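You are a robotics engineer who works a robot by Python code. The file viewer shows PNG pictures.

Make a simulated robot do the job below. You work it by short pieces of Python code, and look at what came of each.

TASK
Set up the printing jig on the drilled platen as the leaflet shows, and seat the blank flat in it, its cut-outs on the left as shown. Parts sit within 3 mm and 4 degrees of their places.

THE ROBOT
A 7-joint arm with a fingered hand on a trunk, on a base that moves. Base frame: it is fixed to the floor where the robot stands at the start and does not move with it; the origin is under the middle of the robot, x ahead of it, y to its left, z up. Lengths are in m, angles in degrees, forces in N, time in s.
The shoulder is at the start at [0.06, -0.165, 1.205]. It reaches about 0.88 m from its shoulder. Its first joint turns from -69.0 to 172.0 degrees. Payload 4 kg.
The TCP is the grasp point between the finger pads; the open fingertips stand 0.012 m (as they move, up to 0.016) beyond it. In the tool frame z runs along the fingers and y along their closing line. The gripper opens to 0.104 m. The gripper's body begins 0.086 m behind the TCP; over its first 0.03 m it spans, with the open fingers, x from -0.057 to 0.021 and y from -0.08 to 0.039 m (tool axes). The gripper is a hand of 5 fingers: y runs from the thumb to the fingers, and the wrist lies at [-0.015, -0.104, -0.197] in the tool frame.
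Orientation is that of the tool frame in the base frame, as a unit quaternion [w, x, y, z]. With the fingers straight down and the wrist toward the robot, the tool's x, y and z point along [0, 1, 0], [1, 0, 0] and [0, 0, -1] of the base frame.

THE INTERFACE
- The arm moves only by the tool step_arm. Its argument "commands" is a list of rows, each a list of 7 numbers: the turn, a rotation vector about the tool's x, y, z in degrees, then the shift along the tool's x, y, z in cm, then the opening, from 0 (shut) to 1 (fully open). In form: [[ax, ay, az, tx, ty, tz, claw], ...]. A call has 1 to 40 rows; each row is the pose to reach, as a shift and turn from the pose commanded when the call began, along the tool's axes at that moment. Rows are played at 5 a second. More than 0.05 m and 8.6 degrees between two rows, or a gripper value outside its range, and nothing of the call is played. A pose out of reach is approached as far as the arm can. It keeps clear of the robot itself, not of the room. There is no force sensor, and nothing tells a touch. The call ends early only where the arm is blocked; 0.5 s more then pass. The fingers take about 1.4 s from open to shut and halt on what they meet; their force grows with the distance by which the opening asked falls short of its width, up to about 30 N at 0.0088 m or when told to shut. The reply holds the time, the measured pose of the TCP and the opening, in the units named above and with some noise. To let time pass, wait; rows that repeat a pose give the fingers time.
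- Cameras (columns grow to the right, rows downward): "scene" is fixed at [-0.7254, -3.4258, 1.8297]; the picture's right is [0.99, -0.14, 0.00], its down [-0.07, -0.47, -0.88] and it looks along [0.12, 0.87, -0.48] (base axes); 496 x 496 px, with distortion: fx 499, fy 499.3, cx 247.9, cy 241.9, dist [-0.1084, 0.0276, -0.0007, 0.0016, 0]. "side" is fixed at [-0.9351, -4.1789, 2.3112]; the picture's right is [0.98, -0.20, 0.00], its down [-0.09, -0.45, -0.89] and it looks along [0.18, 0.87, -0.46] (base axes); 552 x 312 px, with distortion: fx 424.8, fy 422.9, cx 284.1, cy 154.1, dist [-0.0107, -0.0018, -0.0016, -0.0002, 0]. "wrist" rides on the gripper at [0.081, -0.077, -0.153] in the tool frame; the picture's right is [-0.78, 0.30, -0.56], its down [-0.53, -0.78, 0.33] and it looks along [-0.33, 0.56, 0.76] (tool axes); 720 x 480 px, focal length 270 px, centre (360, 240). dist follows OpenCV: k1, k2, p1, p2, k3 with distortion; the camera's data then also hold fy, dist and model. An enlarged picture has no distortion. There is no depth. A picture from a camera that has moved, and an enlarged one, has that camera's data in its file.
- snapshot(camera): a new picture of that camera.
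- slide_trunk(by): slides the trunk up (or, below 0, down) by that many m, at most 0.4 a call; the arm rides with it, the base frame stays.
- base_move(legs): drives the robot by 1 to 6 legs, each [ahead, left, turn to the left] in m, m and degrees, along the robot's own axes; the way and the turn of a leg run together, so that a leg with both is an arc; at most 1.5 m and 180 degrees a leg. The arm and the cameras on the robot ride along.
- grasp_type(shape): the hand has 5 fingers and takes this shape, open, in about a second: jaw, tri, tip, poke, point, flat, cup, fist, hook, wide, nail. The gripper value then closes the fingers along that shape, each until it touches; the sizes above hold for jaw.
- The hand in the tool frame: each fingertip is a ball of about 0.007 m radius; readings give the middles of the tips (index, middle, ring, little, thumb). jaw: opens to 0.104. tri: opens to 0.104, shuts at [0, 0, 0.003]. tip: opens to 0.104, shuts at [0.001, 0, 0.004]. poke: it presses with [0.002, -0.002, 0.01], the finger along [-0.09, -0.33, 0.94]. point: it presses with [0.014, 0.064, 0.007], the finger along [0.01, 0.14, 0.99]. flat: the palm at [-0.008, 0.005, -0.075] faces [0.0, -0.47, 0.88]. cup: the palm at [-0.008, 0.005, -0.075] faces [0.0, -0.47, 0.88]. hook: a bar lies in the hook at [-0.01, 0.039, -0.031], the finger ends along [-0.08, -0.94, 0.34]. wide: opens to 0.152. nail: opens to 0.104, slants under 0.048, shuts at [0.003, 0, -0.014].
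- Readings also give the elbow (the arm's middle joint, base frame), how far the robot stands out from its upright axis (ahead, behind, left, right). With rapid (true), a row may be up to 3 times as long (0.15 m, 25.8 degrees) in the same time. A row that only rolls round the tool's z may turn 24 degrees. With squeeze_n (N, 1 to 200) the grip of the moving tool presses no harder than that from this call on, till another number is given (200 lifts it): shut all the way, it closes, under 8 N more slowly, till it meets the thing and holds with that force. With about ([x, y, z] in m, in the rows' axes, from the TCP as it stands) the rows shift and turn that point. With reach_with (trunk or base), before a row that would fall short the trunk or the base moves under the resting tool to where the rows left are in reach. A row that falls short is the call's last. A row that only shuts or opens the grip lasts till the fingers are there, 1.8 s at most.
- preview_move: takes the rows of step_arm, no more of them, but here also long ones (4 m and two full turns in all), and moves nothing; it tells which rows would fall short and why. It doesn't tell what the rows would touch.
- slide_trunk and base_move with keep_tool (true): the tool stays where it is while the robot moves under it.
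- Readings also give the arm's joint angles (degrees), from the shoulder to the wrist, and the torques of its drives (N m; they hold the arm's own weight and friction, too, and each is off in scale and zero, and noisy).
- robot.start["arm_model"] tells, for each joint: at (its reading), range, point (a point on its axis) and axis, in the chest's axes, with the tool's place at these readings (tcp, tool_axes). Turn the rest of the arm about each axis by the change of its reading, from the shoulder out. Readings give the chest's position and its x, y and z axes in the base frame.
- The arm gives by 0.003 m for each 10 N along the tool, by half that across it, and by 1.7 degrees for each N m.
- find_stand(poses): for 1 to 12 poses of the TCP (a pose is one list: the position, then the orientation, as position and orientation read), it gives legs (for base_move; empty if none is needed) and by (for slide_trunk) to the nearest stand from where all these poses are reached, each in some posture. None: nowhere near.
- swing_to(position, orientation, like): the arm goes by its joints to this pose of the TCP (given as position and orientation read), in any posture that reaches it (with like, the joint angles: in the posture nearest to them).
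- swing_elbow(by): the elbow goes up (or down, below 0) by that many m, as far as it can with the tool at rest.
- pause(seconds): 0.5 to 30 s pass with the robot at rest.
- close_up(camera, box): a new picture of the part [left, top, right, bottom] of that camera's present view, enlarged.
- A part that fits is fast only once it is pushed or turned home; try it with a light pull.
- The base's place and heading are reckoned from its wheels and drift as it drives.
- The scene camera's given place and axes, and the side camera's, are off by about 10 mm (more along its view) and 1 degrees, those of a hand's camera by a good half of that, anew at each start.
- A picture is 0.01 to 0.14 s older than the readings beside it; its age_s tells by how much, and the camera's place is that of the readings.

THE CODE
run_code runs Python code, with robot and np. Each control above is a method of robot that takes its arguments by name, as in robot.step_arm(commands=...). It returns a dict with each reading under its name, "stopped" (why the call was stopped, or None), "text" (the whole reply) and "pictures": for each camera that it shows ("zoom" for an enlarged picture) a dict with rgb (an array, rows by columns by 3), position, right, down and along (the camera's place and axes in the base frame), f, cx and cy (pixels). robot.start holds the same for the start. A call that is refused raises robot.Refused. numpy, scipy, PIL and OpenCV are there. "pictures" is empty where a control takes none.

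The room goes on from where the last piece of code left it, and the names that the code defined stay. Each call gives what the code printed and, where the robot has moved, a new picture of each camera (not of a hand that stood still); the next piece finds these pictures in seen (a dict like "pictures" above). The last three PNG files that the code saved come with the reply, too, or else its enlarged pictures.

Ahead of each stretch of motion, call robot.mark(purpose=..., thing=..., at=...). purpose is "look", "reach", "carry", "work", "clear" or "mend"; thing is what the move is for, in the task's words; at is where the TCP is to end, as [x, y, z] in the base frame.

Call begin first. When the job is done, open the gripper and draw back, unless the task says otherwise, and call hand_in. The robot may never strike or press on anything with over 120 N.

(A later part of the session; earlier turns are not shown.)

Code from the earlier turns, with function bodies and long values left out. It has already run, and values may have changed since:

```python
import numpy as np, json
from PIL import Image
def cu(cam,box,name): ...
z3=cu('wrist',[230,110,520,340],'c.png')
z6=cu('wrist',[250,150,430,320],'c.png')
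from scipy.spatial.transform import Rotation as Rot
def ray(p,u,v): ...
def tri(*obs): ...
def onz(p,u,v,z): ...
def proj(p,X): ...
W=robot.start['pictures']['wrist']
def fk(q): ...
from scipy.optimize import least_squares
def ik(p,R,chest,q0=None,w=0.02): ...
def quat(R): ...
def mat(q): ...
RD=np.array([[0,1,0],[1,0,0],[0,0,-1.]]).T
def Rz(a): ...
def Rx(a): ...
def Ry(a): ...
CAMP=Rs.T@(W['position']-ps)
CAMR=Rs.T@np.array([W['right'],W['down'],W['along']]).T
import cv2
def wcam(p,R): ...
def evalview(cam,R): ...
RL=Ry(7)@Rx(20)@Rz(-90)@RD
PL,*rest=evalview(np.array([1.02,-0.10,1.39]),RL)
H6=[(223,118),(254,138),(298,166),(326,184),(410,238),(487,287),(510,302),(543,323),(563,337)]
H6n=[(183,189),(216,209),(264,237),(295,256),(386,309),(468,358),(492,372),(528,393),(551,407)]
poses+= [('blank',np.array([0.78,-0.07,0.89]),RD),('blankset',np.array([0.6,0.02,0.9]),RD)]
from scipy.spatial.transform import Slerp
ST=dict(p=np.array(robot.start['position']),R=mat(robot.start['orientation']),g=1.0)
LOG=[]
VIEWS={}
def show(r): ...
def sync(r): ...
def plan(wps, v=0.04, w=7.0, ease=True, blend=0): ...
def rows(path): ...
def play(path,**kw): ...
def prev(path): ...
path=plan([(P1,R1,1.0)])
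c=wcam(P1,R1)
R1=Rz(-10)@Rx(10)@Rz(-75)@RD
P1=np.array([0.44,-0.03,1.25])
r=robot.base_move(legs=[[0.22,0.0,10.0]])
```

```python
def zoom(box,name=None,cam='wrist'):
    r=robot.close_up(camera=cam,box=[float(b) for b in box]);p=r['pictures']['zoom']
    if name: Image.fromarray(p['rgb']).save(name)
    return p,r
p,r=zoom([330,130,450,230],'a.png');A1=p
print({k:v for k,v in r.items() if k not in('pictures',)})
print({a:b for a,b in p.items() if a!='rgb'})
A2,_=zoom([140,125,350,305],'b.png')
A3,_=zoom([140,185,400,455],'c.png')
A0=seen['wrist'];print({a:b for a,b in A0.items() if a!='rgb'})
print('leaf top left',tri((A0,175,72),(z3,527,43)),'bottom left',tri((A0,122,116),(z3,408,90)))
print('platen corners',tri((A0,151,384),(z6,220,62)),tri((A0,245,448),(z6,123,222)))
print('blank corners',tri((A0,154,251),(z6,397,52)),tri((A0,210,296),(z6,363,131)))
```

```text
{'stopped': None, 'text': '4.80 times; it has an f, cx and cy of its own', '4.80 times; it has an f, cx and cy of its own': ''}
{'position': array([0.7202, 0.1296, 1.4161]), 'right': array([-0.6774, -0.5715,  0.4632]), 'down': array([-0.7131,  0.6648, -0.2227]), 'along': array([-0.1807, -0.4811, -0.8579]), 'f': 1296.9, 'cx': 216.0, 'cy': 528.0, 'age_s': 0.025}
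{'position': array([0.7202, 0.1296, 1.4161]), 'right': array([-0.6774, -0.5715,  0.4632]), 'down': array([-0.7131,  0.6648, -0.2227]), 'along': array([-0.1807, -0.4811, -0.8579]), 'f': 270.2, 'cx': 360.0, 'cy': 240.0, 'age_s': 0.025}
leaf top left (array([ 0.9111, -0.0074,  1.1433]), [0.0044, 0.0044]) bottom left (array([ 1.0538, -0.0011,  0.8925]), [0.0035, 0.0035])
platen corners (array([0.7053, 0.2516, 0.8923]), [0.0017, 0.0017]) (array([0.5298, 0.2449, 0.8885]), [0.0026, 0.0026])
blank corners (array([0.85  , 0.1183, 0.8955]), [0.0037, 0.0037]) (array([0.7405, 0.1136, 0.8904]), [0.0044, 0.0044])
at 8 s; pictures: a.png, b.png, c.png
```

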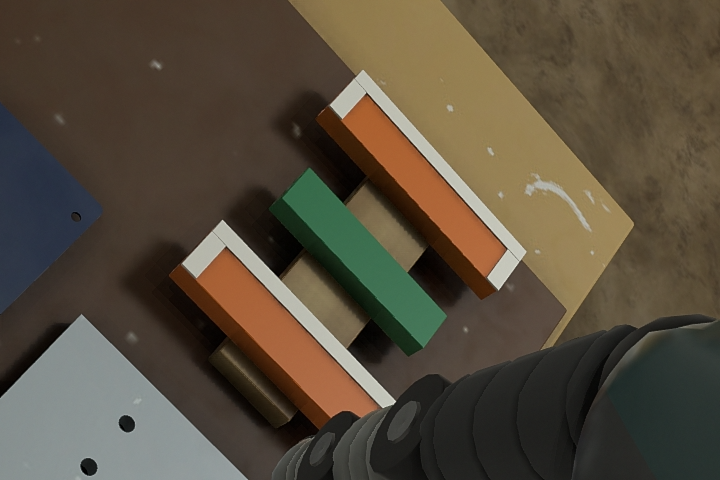

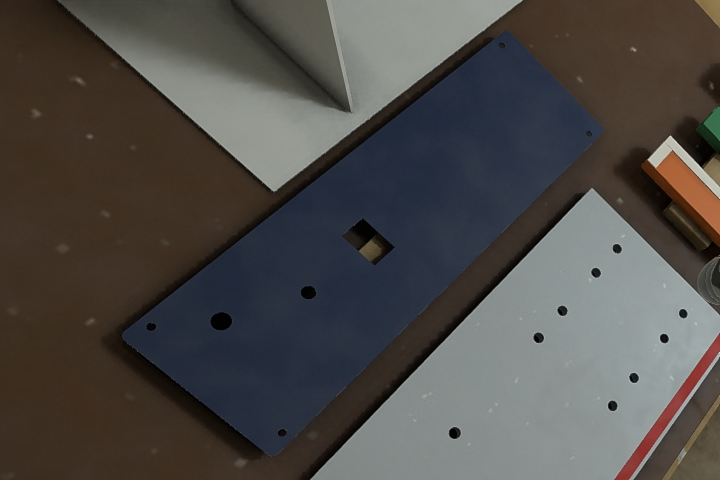

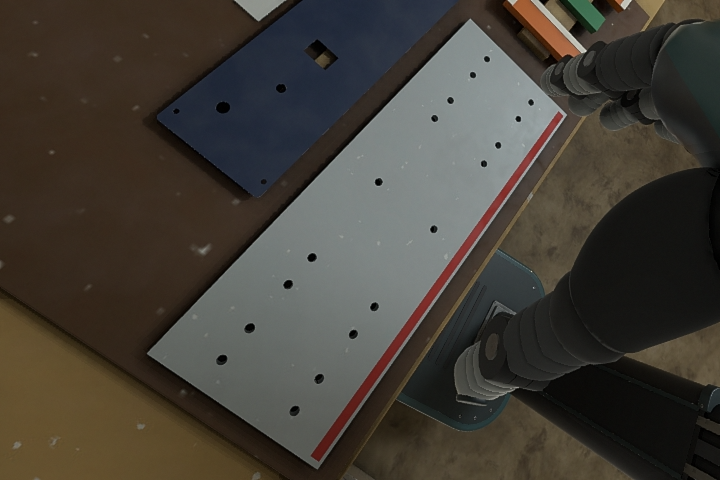

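```python
for i in range(3):
    r=robot.snapshot(camera='wrist');print([k for k in r], r['pictures']['wrist']['position'],r['pictures']['wrist']['along'])
def capture(name,boxes):
    V=[]
    for b in boxes:
        p,_=zoom(b);V.append(p)
    VIEWS[name]=dict(tiles=V,p=ST['p'].copy(),R=ST['R'].copy())
    return V
def tiles(l,t,rt,b,z=4):
    w,h=720/z,480/z;nx=int(np.ceil((rt-l)/(w*0.92)));ny=int(np.ceil((b-t)/(h*0.9)))
    xs=np.linspace(l,max(l,rt-w),nx) if nx>1 else [max(0,min(720-w,(l+rt-w)/2))];ys=np.linspace(t,max(t,b-h),ny) if ny>1 else [max(0,min(480-h,(t+b-h)/2))]
    return [[x,y,x+w,y+h] for y in ys for x in xs]
import time;t=time.time()
V=capture('v1',tiles(110,100,440,460));print(len(V),time.time()-t)
PL=np.array([0.925,-0.115,1.24])
path=plan([(PL,RL,1.0)]);prev(path)
```

```text
['stopped', 'text', 'taken', 'pictures'] [0.7202 0.1296 1.4161] [-0.1807 -0.4811 -0.8579]
['stopped', 'text', 'taken', 'pictures'] [0.7202 0.1296 1.4161] [-0.1807 -0.4811 -0.8579]
['stopped', 'text', 'taken', 'pictures'] [0.7202 0.1296 1.4161] [-0.1807 -0.4811 -0.8579]
8 9.26141619682312
every row is in reach
fingertips at the last pose, as now bent (base frame): [[0.925, -0.168, 1.218], [0.908, -0.168, 1.219], [0.892, -0.17, 1.225], [0.879, -0.174, 1.245], [0.924, -0.058, 1.26]]
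at 8 s; pictures: scene, wrist, side, 033_zoom.png, 034_zoom.png, 035_zoom.png
```

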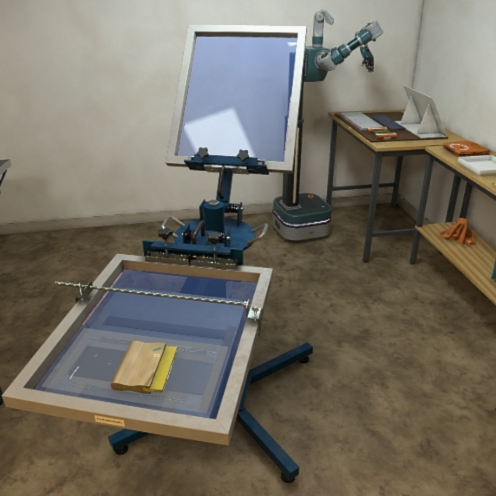

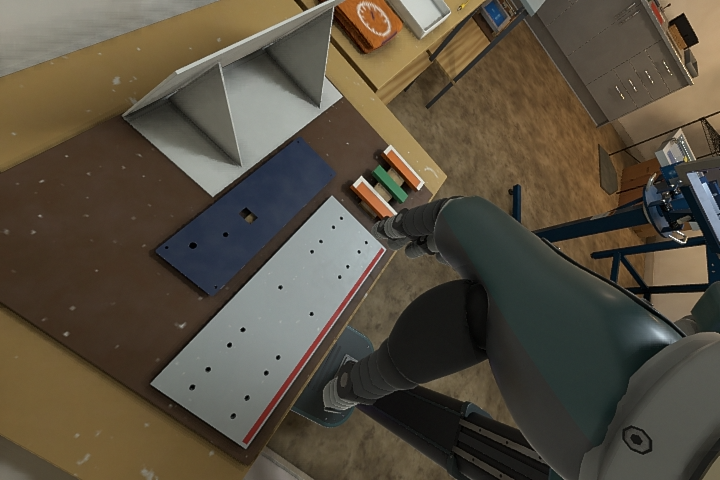

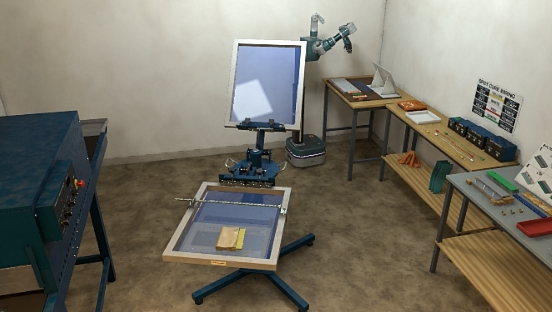

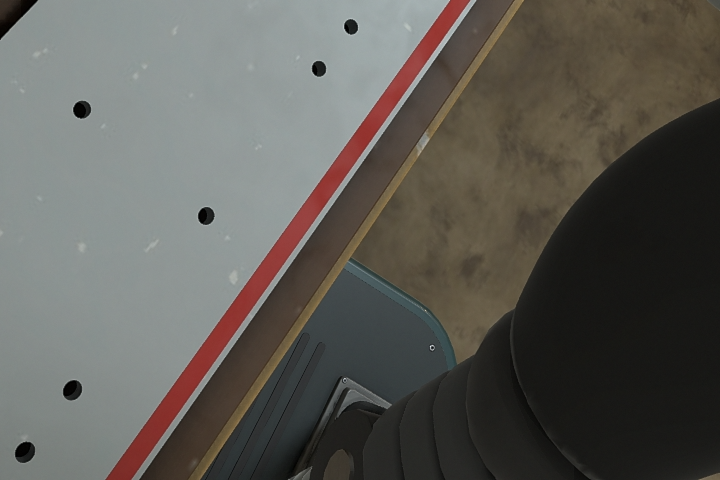

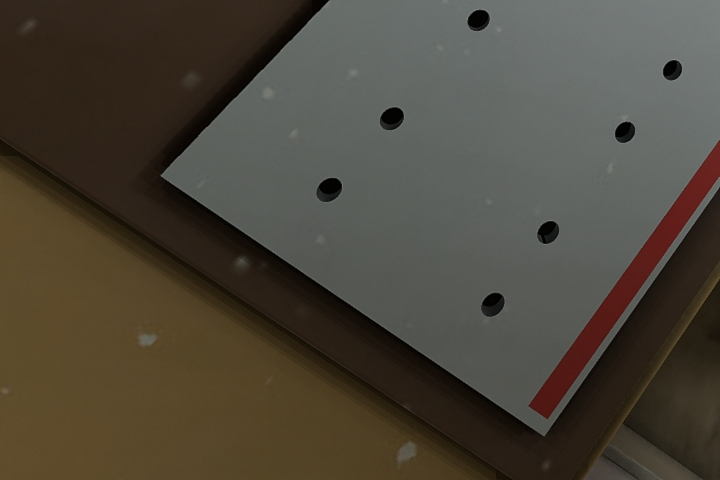

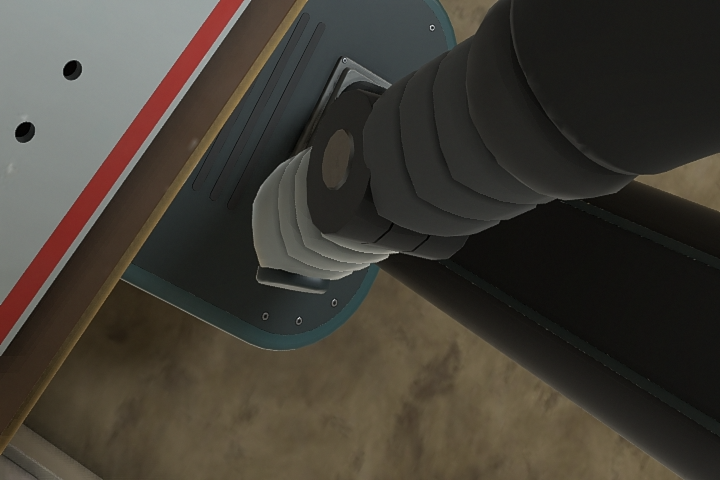

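```python
robot.mark(purpose='look',thing='leaflet',at=[float(x) for x in PL])
r=play(path)
```

```text
{'stopped': None, 'clock': 11.4, 'position': [0.9226, -0.114, 1.243], 'orientation': [-0.176, 0.983, -0.01, -0.06], 'gripper_width': 0.1039, 'joint angles': [111.9, 20.9, -119.9, 37.7, -74.3, 105.8, -71.3], 'joint torques': [19.18, -1.39, 3.4, -2.82, -0.33, 0.26, 0.01], 'elbow': [0.6253, -0.1862, 1.4336], 'robot x, y, heading': [0.2203, 0.0182, 9.5], 'chest position': [0.2269, 0.0168, 1.325]}
err mm [-2.4  1.   3. ] deg [ 0.3  -0.03  0.05]
at 11 s; pictures: scene, wrist, side
```

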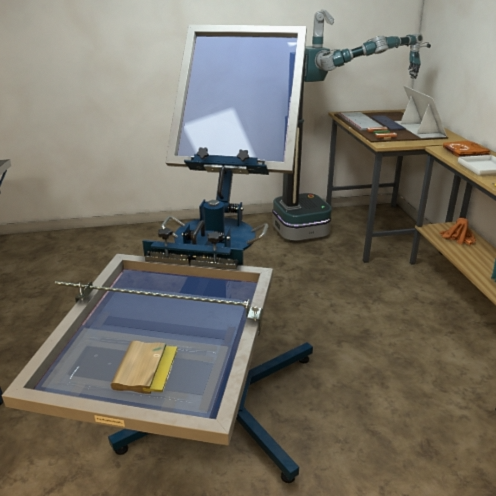

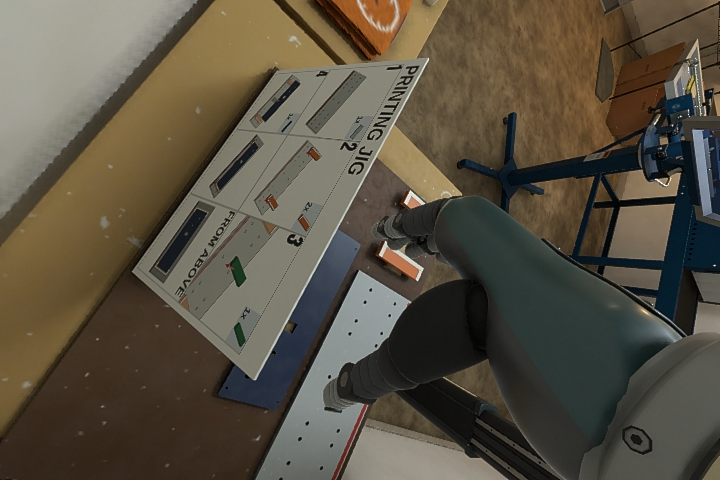

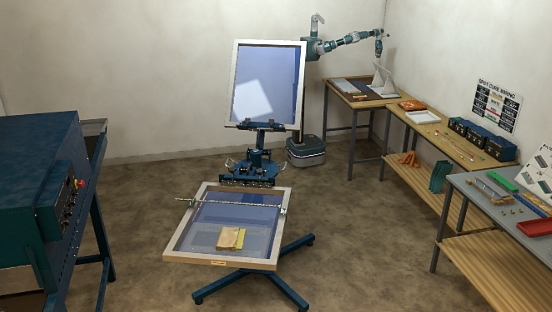

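```python
B0=seen['wrist']
V=capture('leaf',tiles(128,52,434,386,z=6));print(len(V))
def sample(V,mapuv):
    # mapuv: HxWx2 in full wrist picture px -> blended colour from the tiles
    acc=np.zeros(mapuv.shape[:2]+(3,));ws=np.zeros(mapuv.shape[:2])
    for p in V:
        s=p['f']/270.2
        x=((mapuv[...,0]-360)*s+p['cx']).astype(np.float32);y=((mapuv[...,1]-240)*s+p['cy']).astype(np.float32)
        im=cv2.remap(p['rgb'],x-0.5,y-0.5,cv2.INTER_CUBIC).astype(float)
        w=np.clip(np.minimum(np.minimum(x-2,718-x),np.minimum(y-2,478-y)),0,30)*s**4
        acc+=im*w[...,None];ws+=w
    return (acc/np.maximum(ws,1e-6)[...,None]).clip(0,255).astype(np.uint8)
Wd,Hd=2100,1500
Hm=cv2.getPerspectiveTransform(np.float32([[0,0],[Wd,0],[Wd,Hd],[0,Hd]]),np.float32([[429,58],[254,381],[132,271],[277,67]]))
g=np.stack(np.meshgrid(np.arange(Wd),np.arange(Hd)),-1).astype(np.float32)
LEAF=sample(V,cv2.perspectiveTransform(g,Hm))
Image.fromarray(LEAF).resize((1400,1000),Image.LANCZOS).save('leaf.png')
```

```text
15
at 11 s; pictures: leaf.png
```

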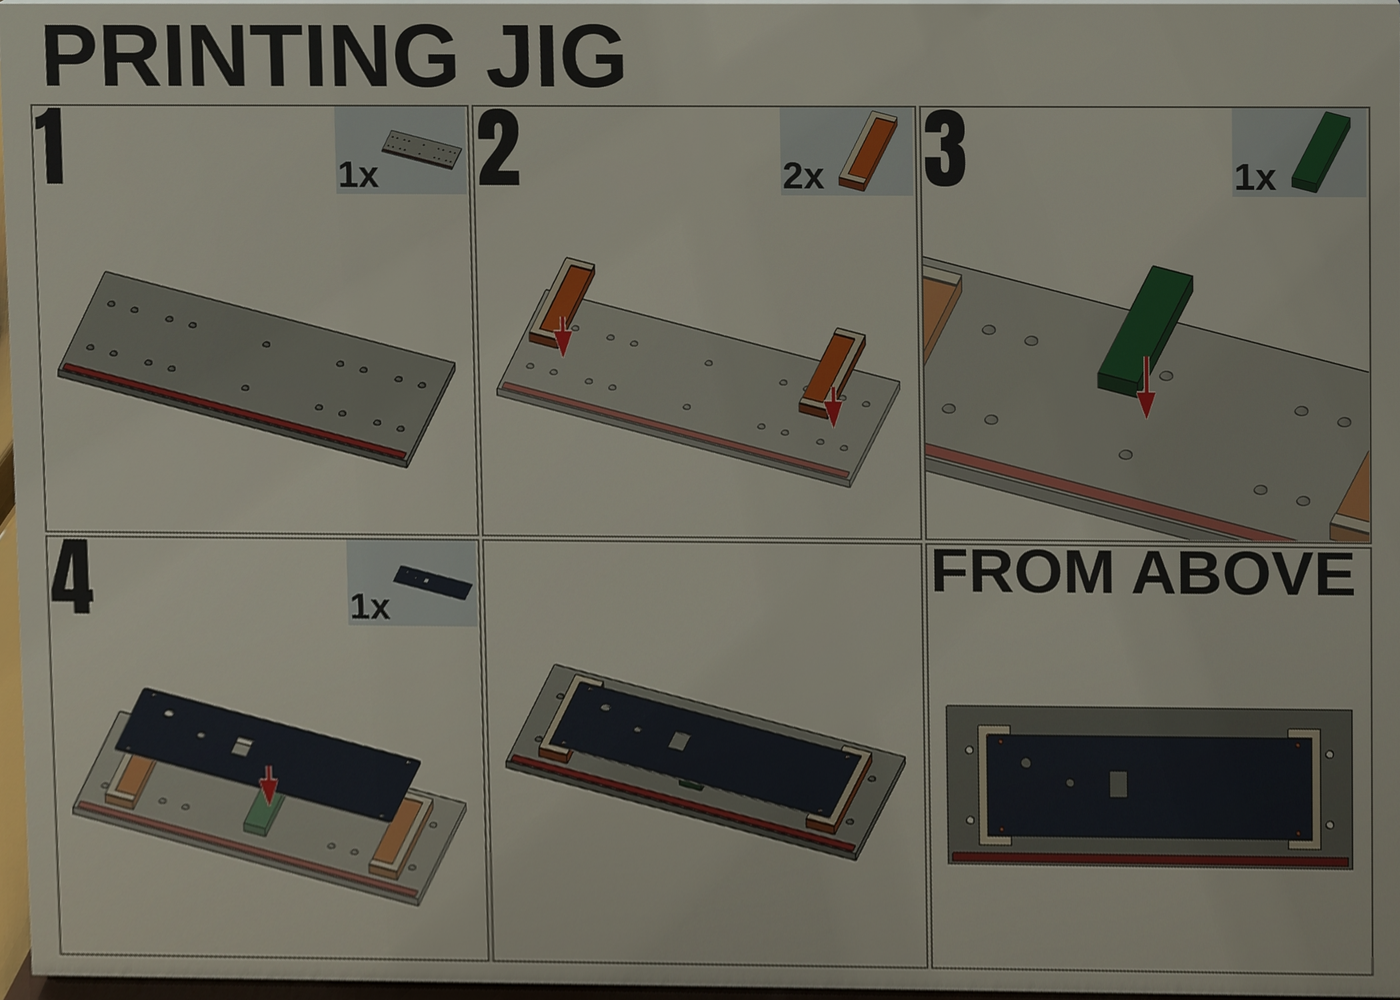

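```python
def crop(im,box,s,name,gain=1.6):
    c=im[box[1]:box[3],box[0]:box[2]].astype(float)*gain
    Image.fromarray(c.clip(0,255).astype(np.uint8)).resize((int(c.shape[1]*s),int(c.shape[0]*s)),Image.LANCZOS).save(name)
crop(LEAF,(710,150,2070,820),1.1,'a.png')
crop(LEAF,(70,950,1400,1400),1.15,'b.png')
crop(LEAF,(1390,1020,2070,1340),2.0,'c.png')
```

```text
at 11 s; pictures: a.png, b.png, c.png
```

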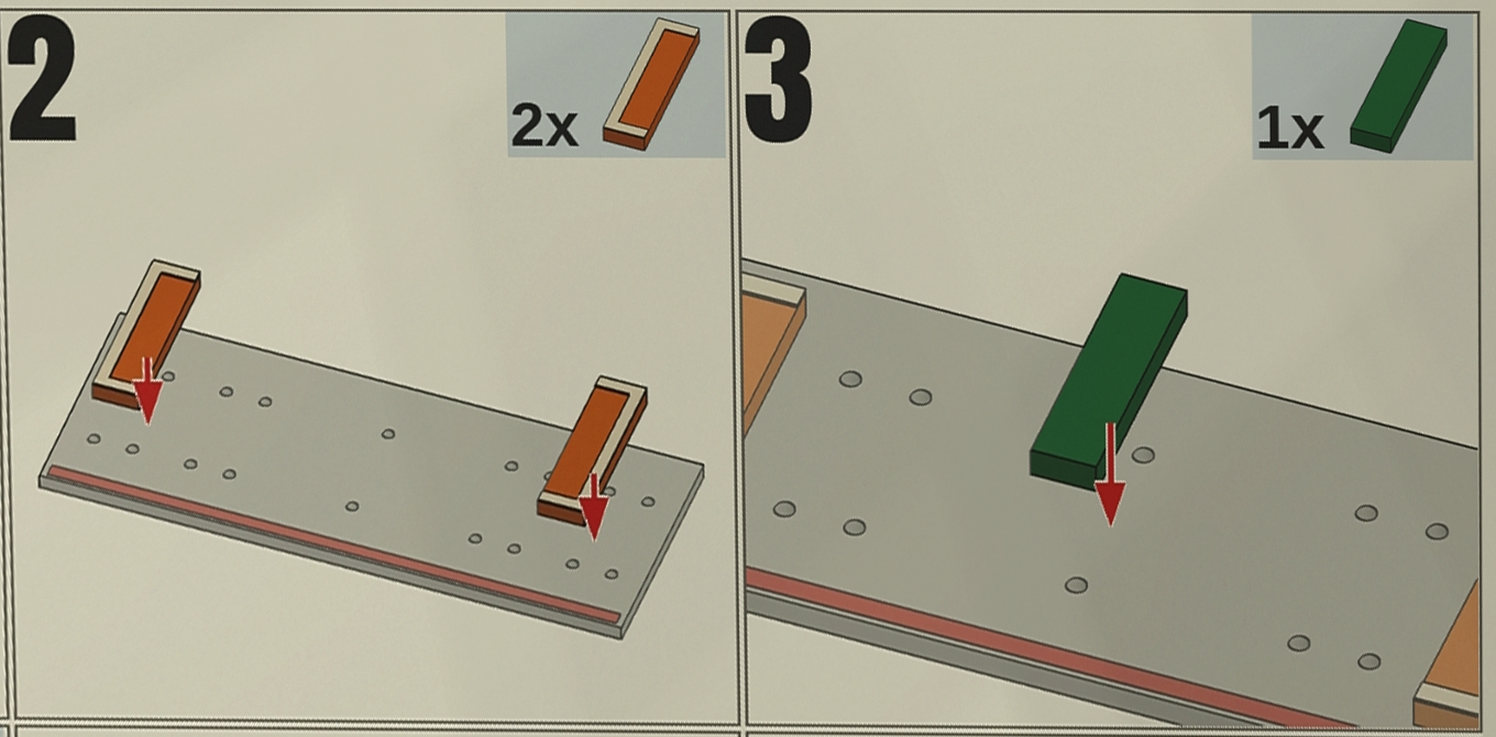

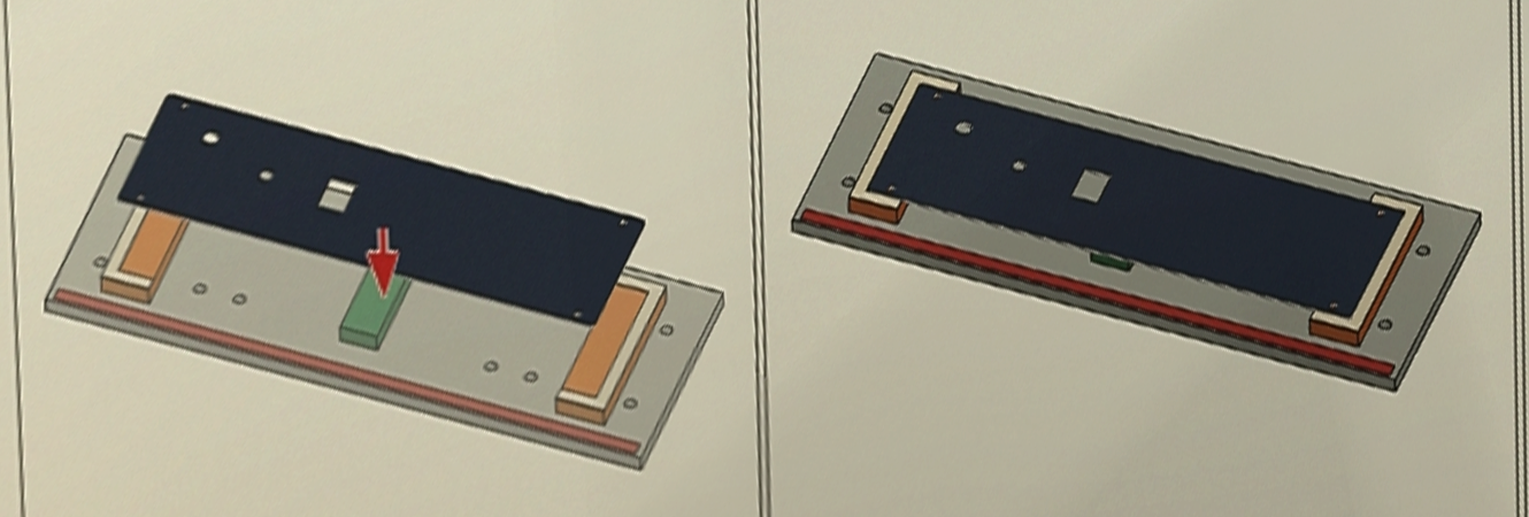

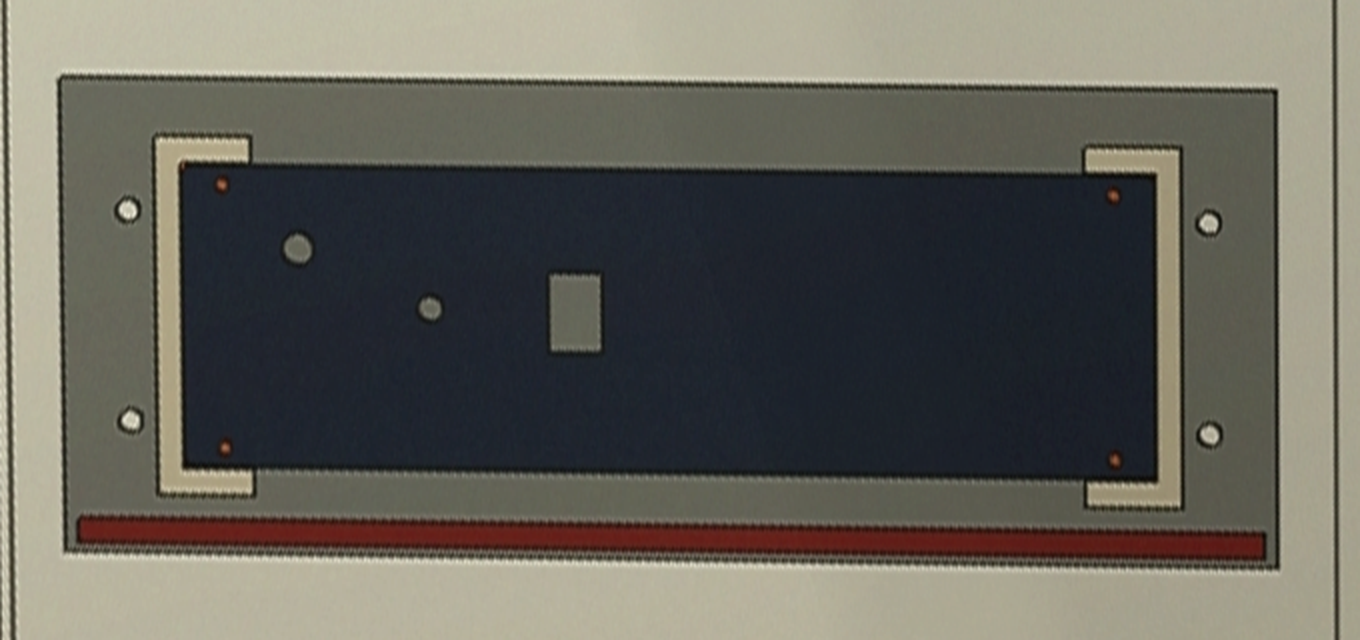

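```python
V2=capture('v2',tiles(250,260,420,480,z=5)+[[350,180,470,260],[350,225,470,305]]);print(len(V2))
def full(V):
    p=V[0];return dict(position=np.array(p['position']),right=np.array(p['right']),down=np.array(p['down']),along=np.array(p['along']),f=270.2,cx=360.,cy=240.)
def projN(c,X):
    d=X-c['position'];z=d@c['along']
    return np.stack([c['cx']+c['f']*(d@c['right'])/z,c['cy']+c['f']*(d@c['down'])/z],-1)
def ortho(V,z,xr,yr,res=0.00025,c=None):
    # top view: picture right = -y, picture up = +x
    c=c or full(V)
    ys=np.arange(yr[1],yr[0],-res);xs=np.arange(xr[1],xr[0],-res)
    Y,X=np.meshgrid(ys,xs);P=np.stack([X,Y,np.full_like(X,z)],-1)
    return sample(V,projN(c,P)),(lambda u,v:np.array([xr[1]-v*res,yr[1]-u*res,z]))
im,f1=ortho(VIEWS['v1']['tiles'],0.888,(0.5,0.88),(-0.46,0.28),0.0005);Image.fromarray(im).save('a.png')
im,f2=ortho(V2,0.888,(0.5,0.88),(-0.46,0.28),0.0005);Image.fromarray(im).save('b.png')
for p in V2[:3]: print(p['f'],p['cx'],p['cy'])
print(tiles(250,260,420,480,z=5)[:3])
```

```text
8
1350.9 550.0 -100.0
1350.9 420.0 -100.0
1350.9 550.0 -410.0
[[np.float64(250.0), np.float64(260.0), np.float64(394.0), np.float64(356.0)], [np.float64(276.0), np.float64(260.0), np.float64(420.0), np.float64(356.0)], [np.float64(250.0), np.float64(322.0), np.float64(394.0), np.float64(418.0)]]
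at 11 s; pictures: a.png, b.png
```

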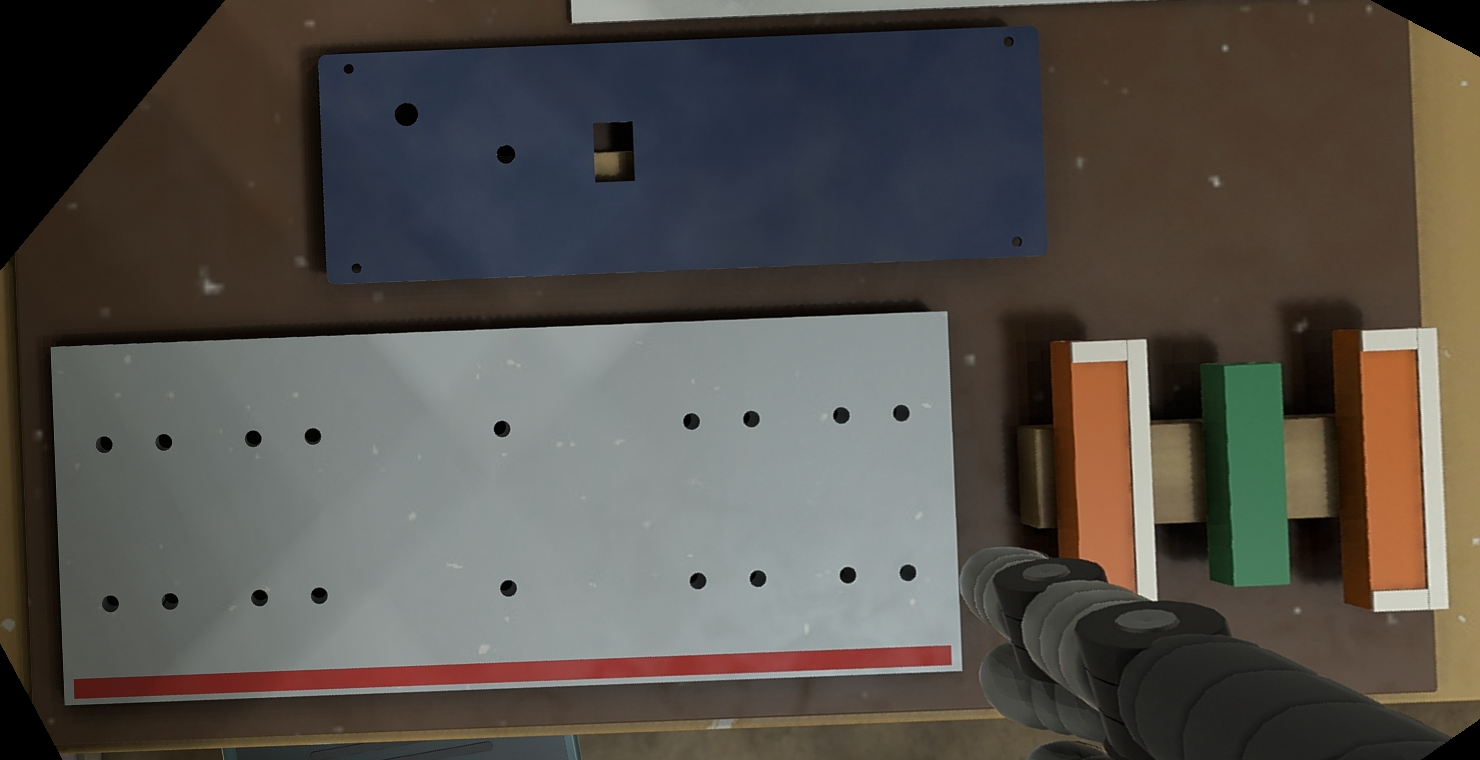

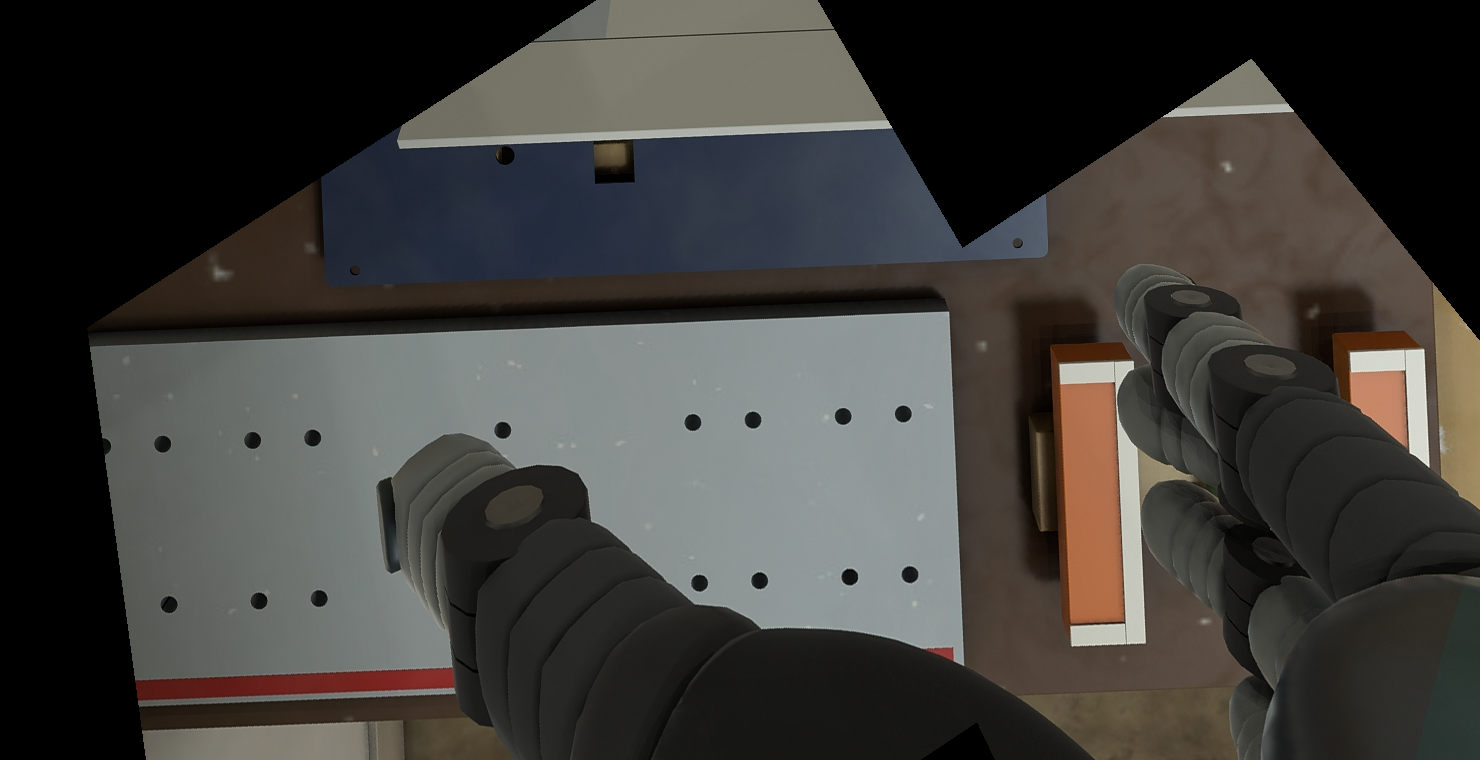

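```python
HV=[0.2,0.17,0.125,0.095,0,-0.095,-0.125,-0.17,-0.2]
HL=np.array([[u,v,0] for u in (0.04,-0.04) for v in HV])
PLAT=np.array([0.6257,0.0275,0.888,2.25])
def platw(L,PL_=None):
    q=PLAT if PL_ is None else PL_
    return L@Rz(q[3]).T+q[:3]
def find_holes(V,c=None,pts=None,rad=0.0043,dbg=False,search=0.010):
    c=c or full(V);out={};res=0.0001
    pts=platw(HL) if pts is None else pts
    for i,X in enumerate(pts):
        if (X-c['position'])@c['along']<0.03: continue
        im,f=ortho(V,X[2],(X[0]-search,X[0]+search),(X[1]-search,X[1]+search),res,c)
        g=cv2.GaussianBlur(im.astype(np.float32).mean(2),(0,0),1.0)
        if (im.sum(2)==0).mean()>0.25: continue
        bg=np.percentile(g,70)
        m=(g<bg*0.6).astype(np.uint8)
        n,lab,st,cen=cv2.connectedComponentsWithStats(m)
        A=np.pi*(rad/res)**2
        ks=[k for k in range(1,n) if 0.5*A<st[k,4]<1.35*A and max(st[k,2],st[k,3])<2.4*rad/res]
        if not ks: continue
        k=min(ks,key=lambda k:np.hypot(*(cen[k]-g.shape[0]/2)));c0=cen[k].copy()
        for it in range(2):
            th=np.linspace(0,2*np.pi,72,endpoint=False);rr=np.arange(0.65*rad/res,1.4*rad/res,0.5)
            xs=(c0[0]+np.outer(np.cos(th),rr)).astype(np.float32);ys=(c0[1]+np.outer(np.sin(th),rr)).astype(np.float32)
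            pr=cv2.remap(g,xs,ys,cv2.INTER_LINEAR,borderMode=cv2.BORDER_REPLICATE);d=np.gradient(pr,axis=1)
            d=cv2.GaussianBlur(d,(0,0),sigmaX=3,sigmaY=0.01)
            r_=rr[d.argmax(1)];E=c0+np.c_[np.cos(th),np.sin(th)]*r_[:,None]
            s=least_squares(lambda a:np.hypot(*(E-a[:2]).T)-a[2],[*c0,rad/res],loss='cauchy',f_scale=1.0);c0=s.x[:2]
        q=np.median(abs(s.fun))
        if q<1.3 and abs(s.x[2]*res-rad)<0.2*rad:
            Xw=f(*c0);out[i]=projN(c,Xw)
            if dbg: print(i,((Xw-X)*1000).round(2),round(s.x[2]*res*2000,2),round(q,2))
    return out
for n in ('v1','v2'):
    print(n);VIEWS[n]['holes']=find_holes(VIEWS[n]['tiles'],dbg=True)
```

```text
v1
0 [ 0.07 -0.75  0.  ] 8.34 0.25
1 [ 0.07 -0.58  0.  ] 8.33 0.27
2 [ 0.07 -0.34  0.  ] 8.3 0.25
3 [ 0.04 -0.19  0.  ] 8.3 0.44
4 [0.07 0.14 0.  ] 8.26 0.32
5 [0.08 0.33 0.  ] 8.26 0.33
6 [0.13 0.38 0.  ] 8.24 0.27
7 [0.15 0.36 0.  ] 8.24 0.28
8 [0.15 0.35 0.  ] 8.25 0.26
9 [ 0.45 -0.73  0.  ] 8.36 0.32
10 [ 0.44 -0.6   0.  ] 8.32 0.33
11 [ 0.39 -0.37  0.  ] 8.32 0.29
12 [ 0.39 -0.27  0.  ] 8.28 0.45
13 [0.31 0.04 0.  ] 8.27 0.41
14 [0.27 0.21 0.  ] 8.24 0.28
15 [0.28 0.19 0.  ] 8.27 0.4
16 [0.23 0.21 0.  ] 8.2 0.42
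17 [0.25 0.16 0.  ] 8.23 0.29
v2
1 [-0.82 -0.04  0.  ] 8.38 0.42
2 [-0.74 -0.05  0.  ] 8.38 0.41
3 [-0.71 -0.09  0.  ] 8.37 0.37
4 [-0.57 -0.21  0.  ] 8.38 0.44
5 [-0.42 -0.35  0.  ] 8.33 0.28
6 [-0.37 -0.44  0.  ] 8.37 0.38
7 [-0.3  -0.54  0.  ] 8.34 0.25
8 [-0.27 -0.63  0.  ] 8.34 0.25
10 [-1.14 -0.09  0.  ] 8.4 0.45
11 [-1.06 -0.12  0.  ] 8.37 0.31
12 [-1.04 -0.19  0.  ] 8.35 0.28
14 [-0.79 -0.56  0.  ] 8.36 0.35
15 [-0.76 -0.6   0.  ] 8.34 0.28
16 [-0.69 -0.75  0.  ] 8.31 0.45
17 [-0.68 -0.84  0.  ] 8.35 0.26
at 11 s; pictures: none, as the robot has not moved
```

```python
def camR(c): return np.array([c['right'],c['down'],c['along']]).T
def mkcam(p,C): return dict(position=np.array(p),right=C[:,0],down=C[:,1],along=C[:,2],f=270.2,cx=360.,cy=240.)
def pnp(V,holes,c0=None,prior=1.0,extra=None):
    c0=c0 or full(V);C0=Rot.from_matrix(camR(c0)).as_matrix();idx=list(holes);X=platw(HL)[idx];uv=np.array([holes[i] for i in idx])
    if extra is not None: X=np.vstack([X,extra[0]]);uv=np.vstack([uv,extra[1]])
    def cam(a): return mkcam(c0['position']+a[:3]/1000,Rot.from_rotvec(np.radians(a[3:])).as_matrix()@C0)
    def f(a): return np.r_[((projN(cam(a),X)-uv)/0.05).ravel(),prior*a[:3]/5,prior*a[3:]/0.7]
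    s=least_squares(f,np.zeros(6),loss='soft_l1')
    sd=np.sqrt(np.diag(np.linalg.inv(s.jac.T@s.jac)))
    print('pnp n',len(X),'shift',s.x.round(2),'sd',sd.round(2),'rms px',(np.sqrt(np.mean(s.fun[:-6]**2))*0.05).round(3))
    return cam(s.x)
for n in ('v1','v2'):
    VIEWS[n]['cam']=pnp(VIEWS[n]['tiles'],VIEWS[n]['holes'])
ims=[]
for n in ('v1','v2'):
    im,f=ortho(VIEWS[n]['tiles'],0.91,(0.545,0.725),(-0.46,-0.2),0.0002,VIEWS[n]['cam']);Image.fromarray(im).save(n+'.png')
```

```text
pnp n 18 shift [-1.09 -2.28  2.51  0.26 -0.14 -0.04] sd [0.92 0.43 0.23 0.04 0.1  0.01] rms px 0.008
pnp n 15 shift [-1.94 -1.15 -0.06  0.09 -0.17 -0.13] sd [0.55 0.54 0.45 0.04 0.06 0.03] rms px 0.005
at 11 s; pictures: v1.png, v2.png
```

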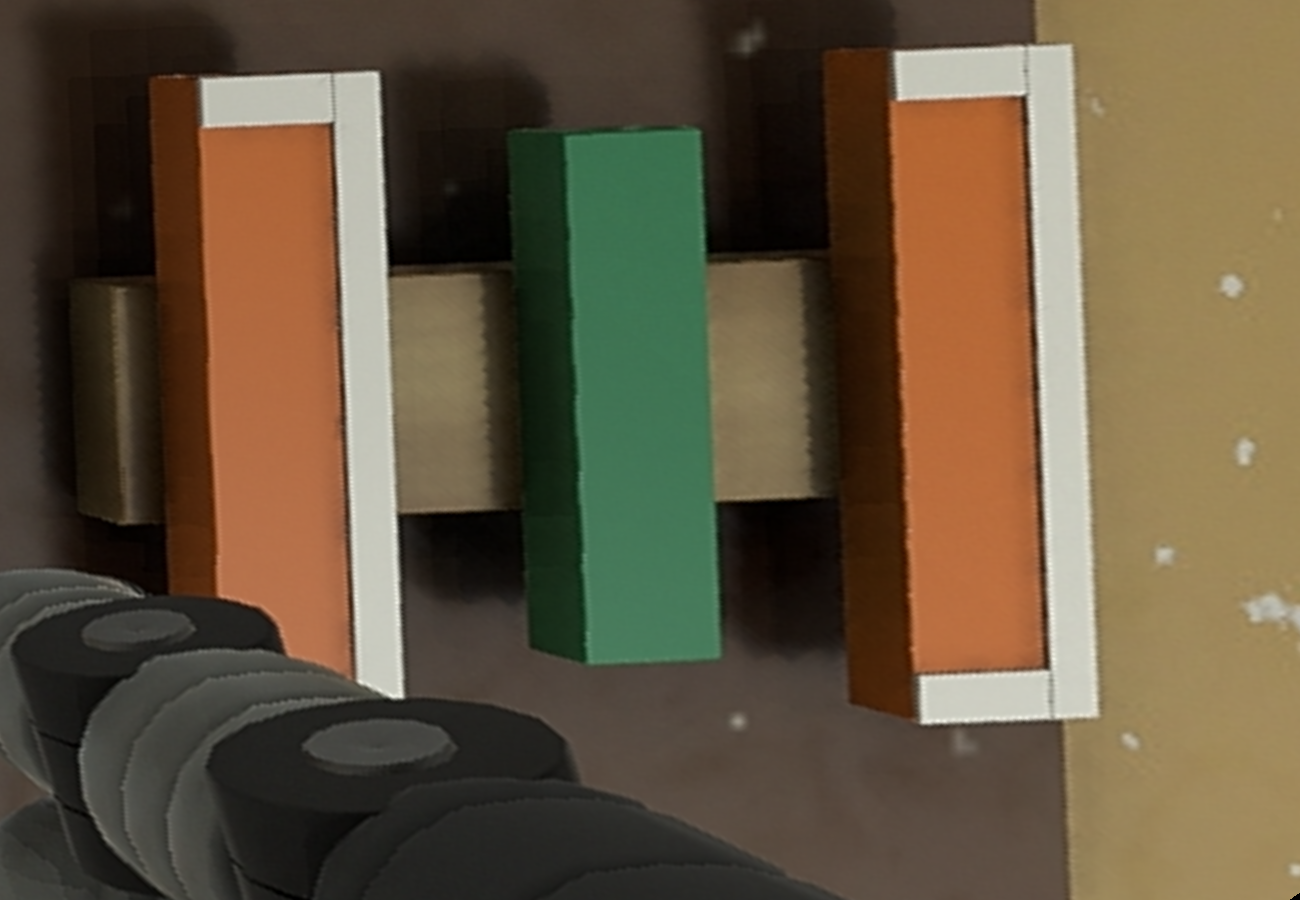

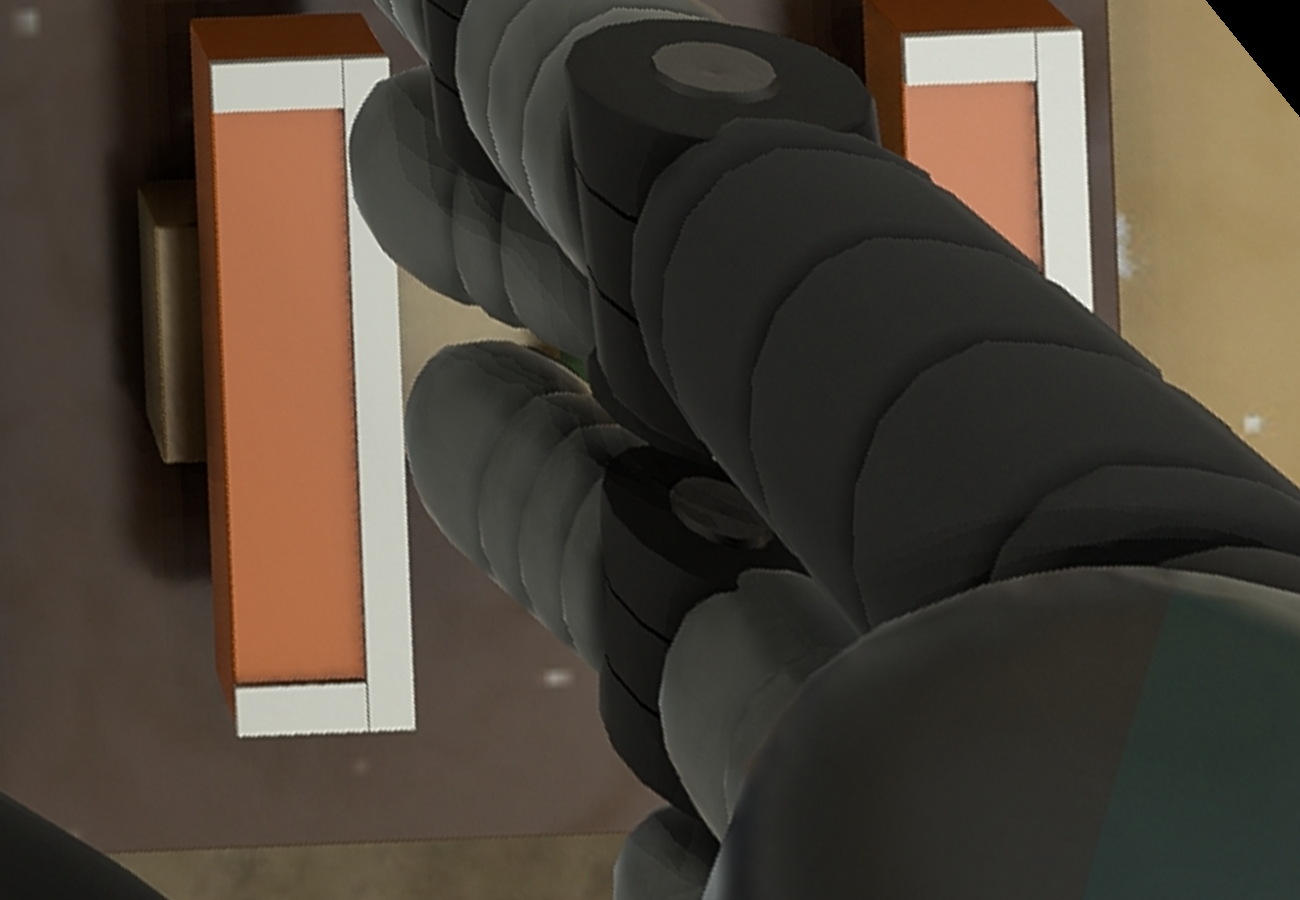

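```python
def o2uv(n,u,v,z=0.91,x1=0.725,y1=-0.2,res=0.0002):
    c=VIEWS[n]['cam'];return (c,*projN(c,np.array([x1-v*res,y1-u*res,z])))
def T2(a,b): return tri(o2uv('v1',*a),o2uv('v2',*b))
print('nest A top far-left',T2((199,78),(211,63)),'far-right',T2((380,71),(389,58)),'inner',T2((333,122),(345,108)))
print('nest B top far-left',T2((892,50),(903,36)),'far-right',T2((1072,44),(1082,29)),'inner',T2((1026,95),(1038,81)))
print('nest A bottom far-left',T2((150,75),(191,18)))
print('rest top far-left',T2((111,285),(156,227)),'near-left',T2((119,524),(166,463)),'bottom far-left',T2((69,280),(137,183)))
c=VIEWS['v1']['cam']
for nm,pts,z in [('B',[(892,50),(1072,44),(1099,716),(920,724)],0.9055),('green',[(565,133),(701,128),(721,657),(588,664)],0.9035)]:
    Q=np.array([onz(*o2uv('v1',*a),z) for a in pts]);print(nm,Q.round(4),Q.mean(0).round(4),np.linalg.norm(Q-np.roll(Q,1,0),axis=1).round(4))
for z in (0.888,0.89,0.892): print(z,onz(*o2uv('v1',509,130),z).round(4),onz(*o2uv('v1',530,648),z).round(4))
# mat height from a paint fleck, blank height from its holes
def o2(n,u,v):
    c=full(VIEWS[n]['tiles']);return (VIEWS[n]['cam'],*projN(c,np.array([0.88-v*.0005,0.28-u*.0005,0.888])))
print('mat fleck',tri(o2('v1',1215,181),o2('v2',1227,167)),tri(o2('v1',970,359),o2('v2',981,346)))
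print('blank holes',tri(o2('v1',356,268),o2('v2',355,270.5)),tri(o2('v1',1017,241.5),o2('v2',1018,243)))
print('riser edge through window',tri(o2('v1',614,152),o2('v2',614,168)))
```

```text
nest A top far-left (array([ 0.7092, -0.2436,  0.9049]), [0.0001, 0.0001]) far-right (array([ 0.7107, -0.2794,  0.9058]), [0.0, 0.0]) inner (array([ 0.7003, -0.2706,  0.9051]), [0.0002, 0.0002])
nest B top far-left (array([ 0.7149, -0.3833,  0.9052]), [0.0001, 0.0001]) far-right (array([ 0.7162, -0.4196,  0.9051]), [0.0, 0.0]) inner (array([ 0.7058, -0.4105,  0.9051]), [0.0002, 0.0002])
nest A bottom far-left (array([ 0.7096, -0.2437,  0.8906]), [0.0001, 0.0001])
rest top far-left (array([ 0.6658, -0.2364,  0.8898]), [0.0003, 0.0003]) near-left (array([ 0.6159, -0.2388,  0.8888]), [0.0003, 0.0003]) bottom far-left (array([ 0.6657, -0.2362,  0.8766]), [0.0, 0.0])
B [[ 0.715  -0.3829  0.9055]
 [ 0.7162 -0.4192  0.9055]
 [ 0.5806 -0.4246  0.9055]
 [ 0.579  -0.3885  0.9055]] [ 0.6477 -0.4038  0.9055] [0.1361 0.0363 0.1357 0.0362]
green [[ 0.6981 -0.3186  0.9035]
 [ 0.6991 -0.3462  0.9035]
 [ 0.592  -0.3502  0.9035]
 [ 0.5906 -0.3233  0.9035]] [ 0.645  -0.3346  0.9035] [0.1077 0.0276 0.1072 0.027 ]
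0.888 [ 0.6981 -0.3204  0.888 ] [ 0.59   -0.3247  0.888 ]
0.89 [ 0.6982 -0.3187  0.89  ] [ 0.5905 -0.323   0.89  ]
0.892 [ 0.6983 -0.317   0.892 ] [ 0.591  -0.3213  0.892 ]
mat fleck (array([ 0.7909, -0.3381,  0.8762]), [0.0001, 0.0001]) (array([ 0.7   , -0.2124,  0.8766]), [0.0001, 0.0001])
blank holes (array([0.7461, 0.102 , 0.8896]), [0.0001, 0.0001]) (array([ 0.7591, -0.2281,  0.8894]), [0.0, 0.0])
riser edge through window (array([ 0.8016, -0.0265,  0.8975]), [0.0022, 0.0022])
at 11 s; pictures: none, as the robot has not moved
```

```python
r=LOG[-1];TIPS=np.array(r['fingertips'])
# camera in the tool frame from several readings
for rr,c in [(robot.start,W),(LOG[-1],B0)]:
    Rm=mat(rr['orientation']);print(Rm.T@(c['position']-np.array(rr['position'])),Rot.from_matrix(Rm.T@camR(c)).as_rotvec(degrees=True))
def tipview(box,name,tips,CP=None,CR=None,rad=0.007):
    p,_=zoom(box);CP=CAMP if CP is None else CP;CR=CAMR if CR is None else CR
    c=dict(position=CP,right=CR[:,0],down=CR[:,1],along=CR[:,2],f=p['f'],cx=p['cx'],cy=p['cy'])
    im=np.clip(p['rgb']*1.4,0,255).astype(np.uint8).copy()
    for t in tips:
        d=t-CP;d/=np.linalg.norm(d);a=np.cross(d,[1,0,0]);a/=np.linalg.norm(a);b=np.cross(d,a)
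        th=np.linspace(0,2*np.pi,60);E=projN(c,t+rad*(np.outer(np.cos(th),a)+np.outer(np.sin(th),b)))
        cv2.polylines(im,[np.int32(E*16)],True,(255,0,0),1,cv2.LINE_AA,4)
    Image.fromarray(im).save(name);return p
F1=tipview([345,195,465,275],'a.png',TIPS);F2=tipview([290,350,410,430],'b.png',TIPS)
# leaflet top view, rectified on the platen's corners
src=np.float32([[60,76],[1277,90],[1278,568],[65,551]])/2.0+np.float32([1390,1020])
dst=np.float32([[50,50],[1400,50],[1400,590],[50,590]])
im=cv2.warpPerspective(LEAF,cv2.getPerspectiveTransform(src,dst),(1450,640),flags=cv2.INTER_CUBIC)
Image.fromarray(np.clip(im*1.8,0,255).astype(np.uint8)).save('c.png')
g=im.astype(float).mean(2)
for row in (130,500):
    pr=g[row-6:row+6].mean(0);from scipy.signal import find_peaks
    pk,_=find_peaks(-pr,prominence=12);print(row,((pk-725)/3).round(1))
pr=g[190:210].mean(0);pk,_=find_peaks(-pr,prominence=12);print(((pk-725)/3).round(1))
for col in (170,240,1210,1280):
    pr=g[:,col-5:col+5].mean(1);pk,_=find_peaks(-pr,prominence=12);print(col,((pk-320)/3).round(1))
```

```text
[ 0.0808     -0.07543053 -0.15208723] [-38.52923049  38.699953   143.69699948]
[ 0.08141372 -0.07512196 -0.15243322] [-38.69604793  38.58569862 143.55893176]
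130 [-225.3 -191.  -154.7  153.3  189.3  224. ]
500 [-225.  -190.3 -179.3 -171.7 -154.3  153.7  179.3  189.7  224.3]
[-225.3 -204.7 -196.3 -190.7 -180.7  179.3  189.3  195.3  203.3  224.3]
170 [-89.7 -68.7  62.3  68.   77.3  89.3]
240 [-89.7 -68.7 -63.  -57.3  56.3  62.7  68.   77.3  89.3]
1210 [-89.7 -68.3 -63.7 -57.3  56.7  62.3  68.   77.3  86.   89.3]
1280 [-90.  -68.7  60.3  68.   77.3  86.   89.3]
at 11 s; pictures: a.png, b.png, c.png
```

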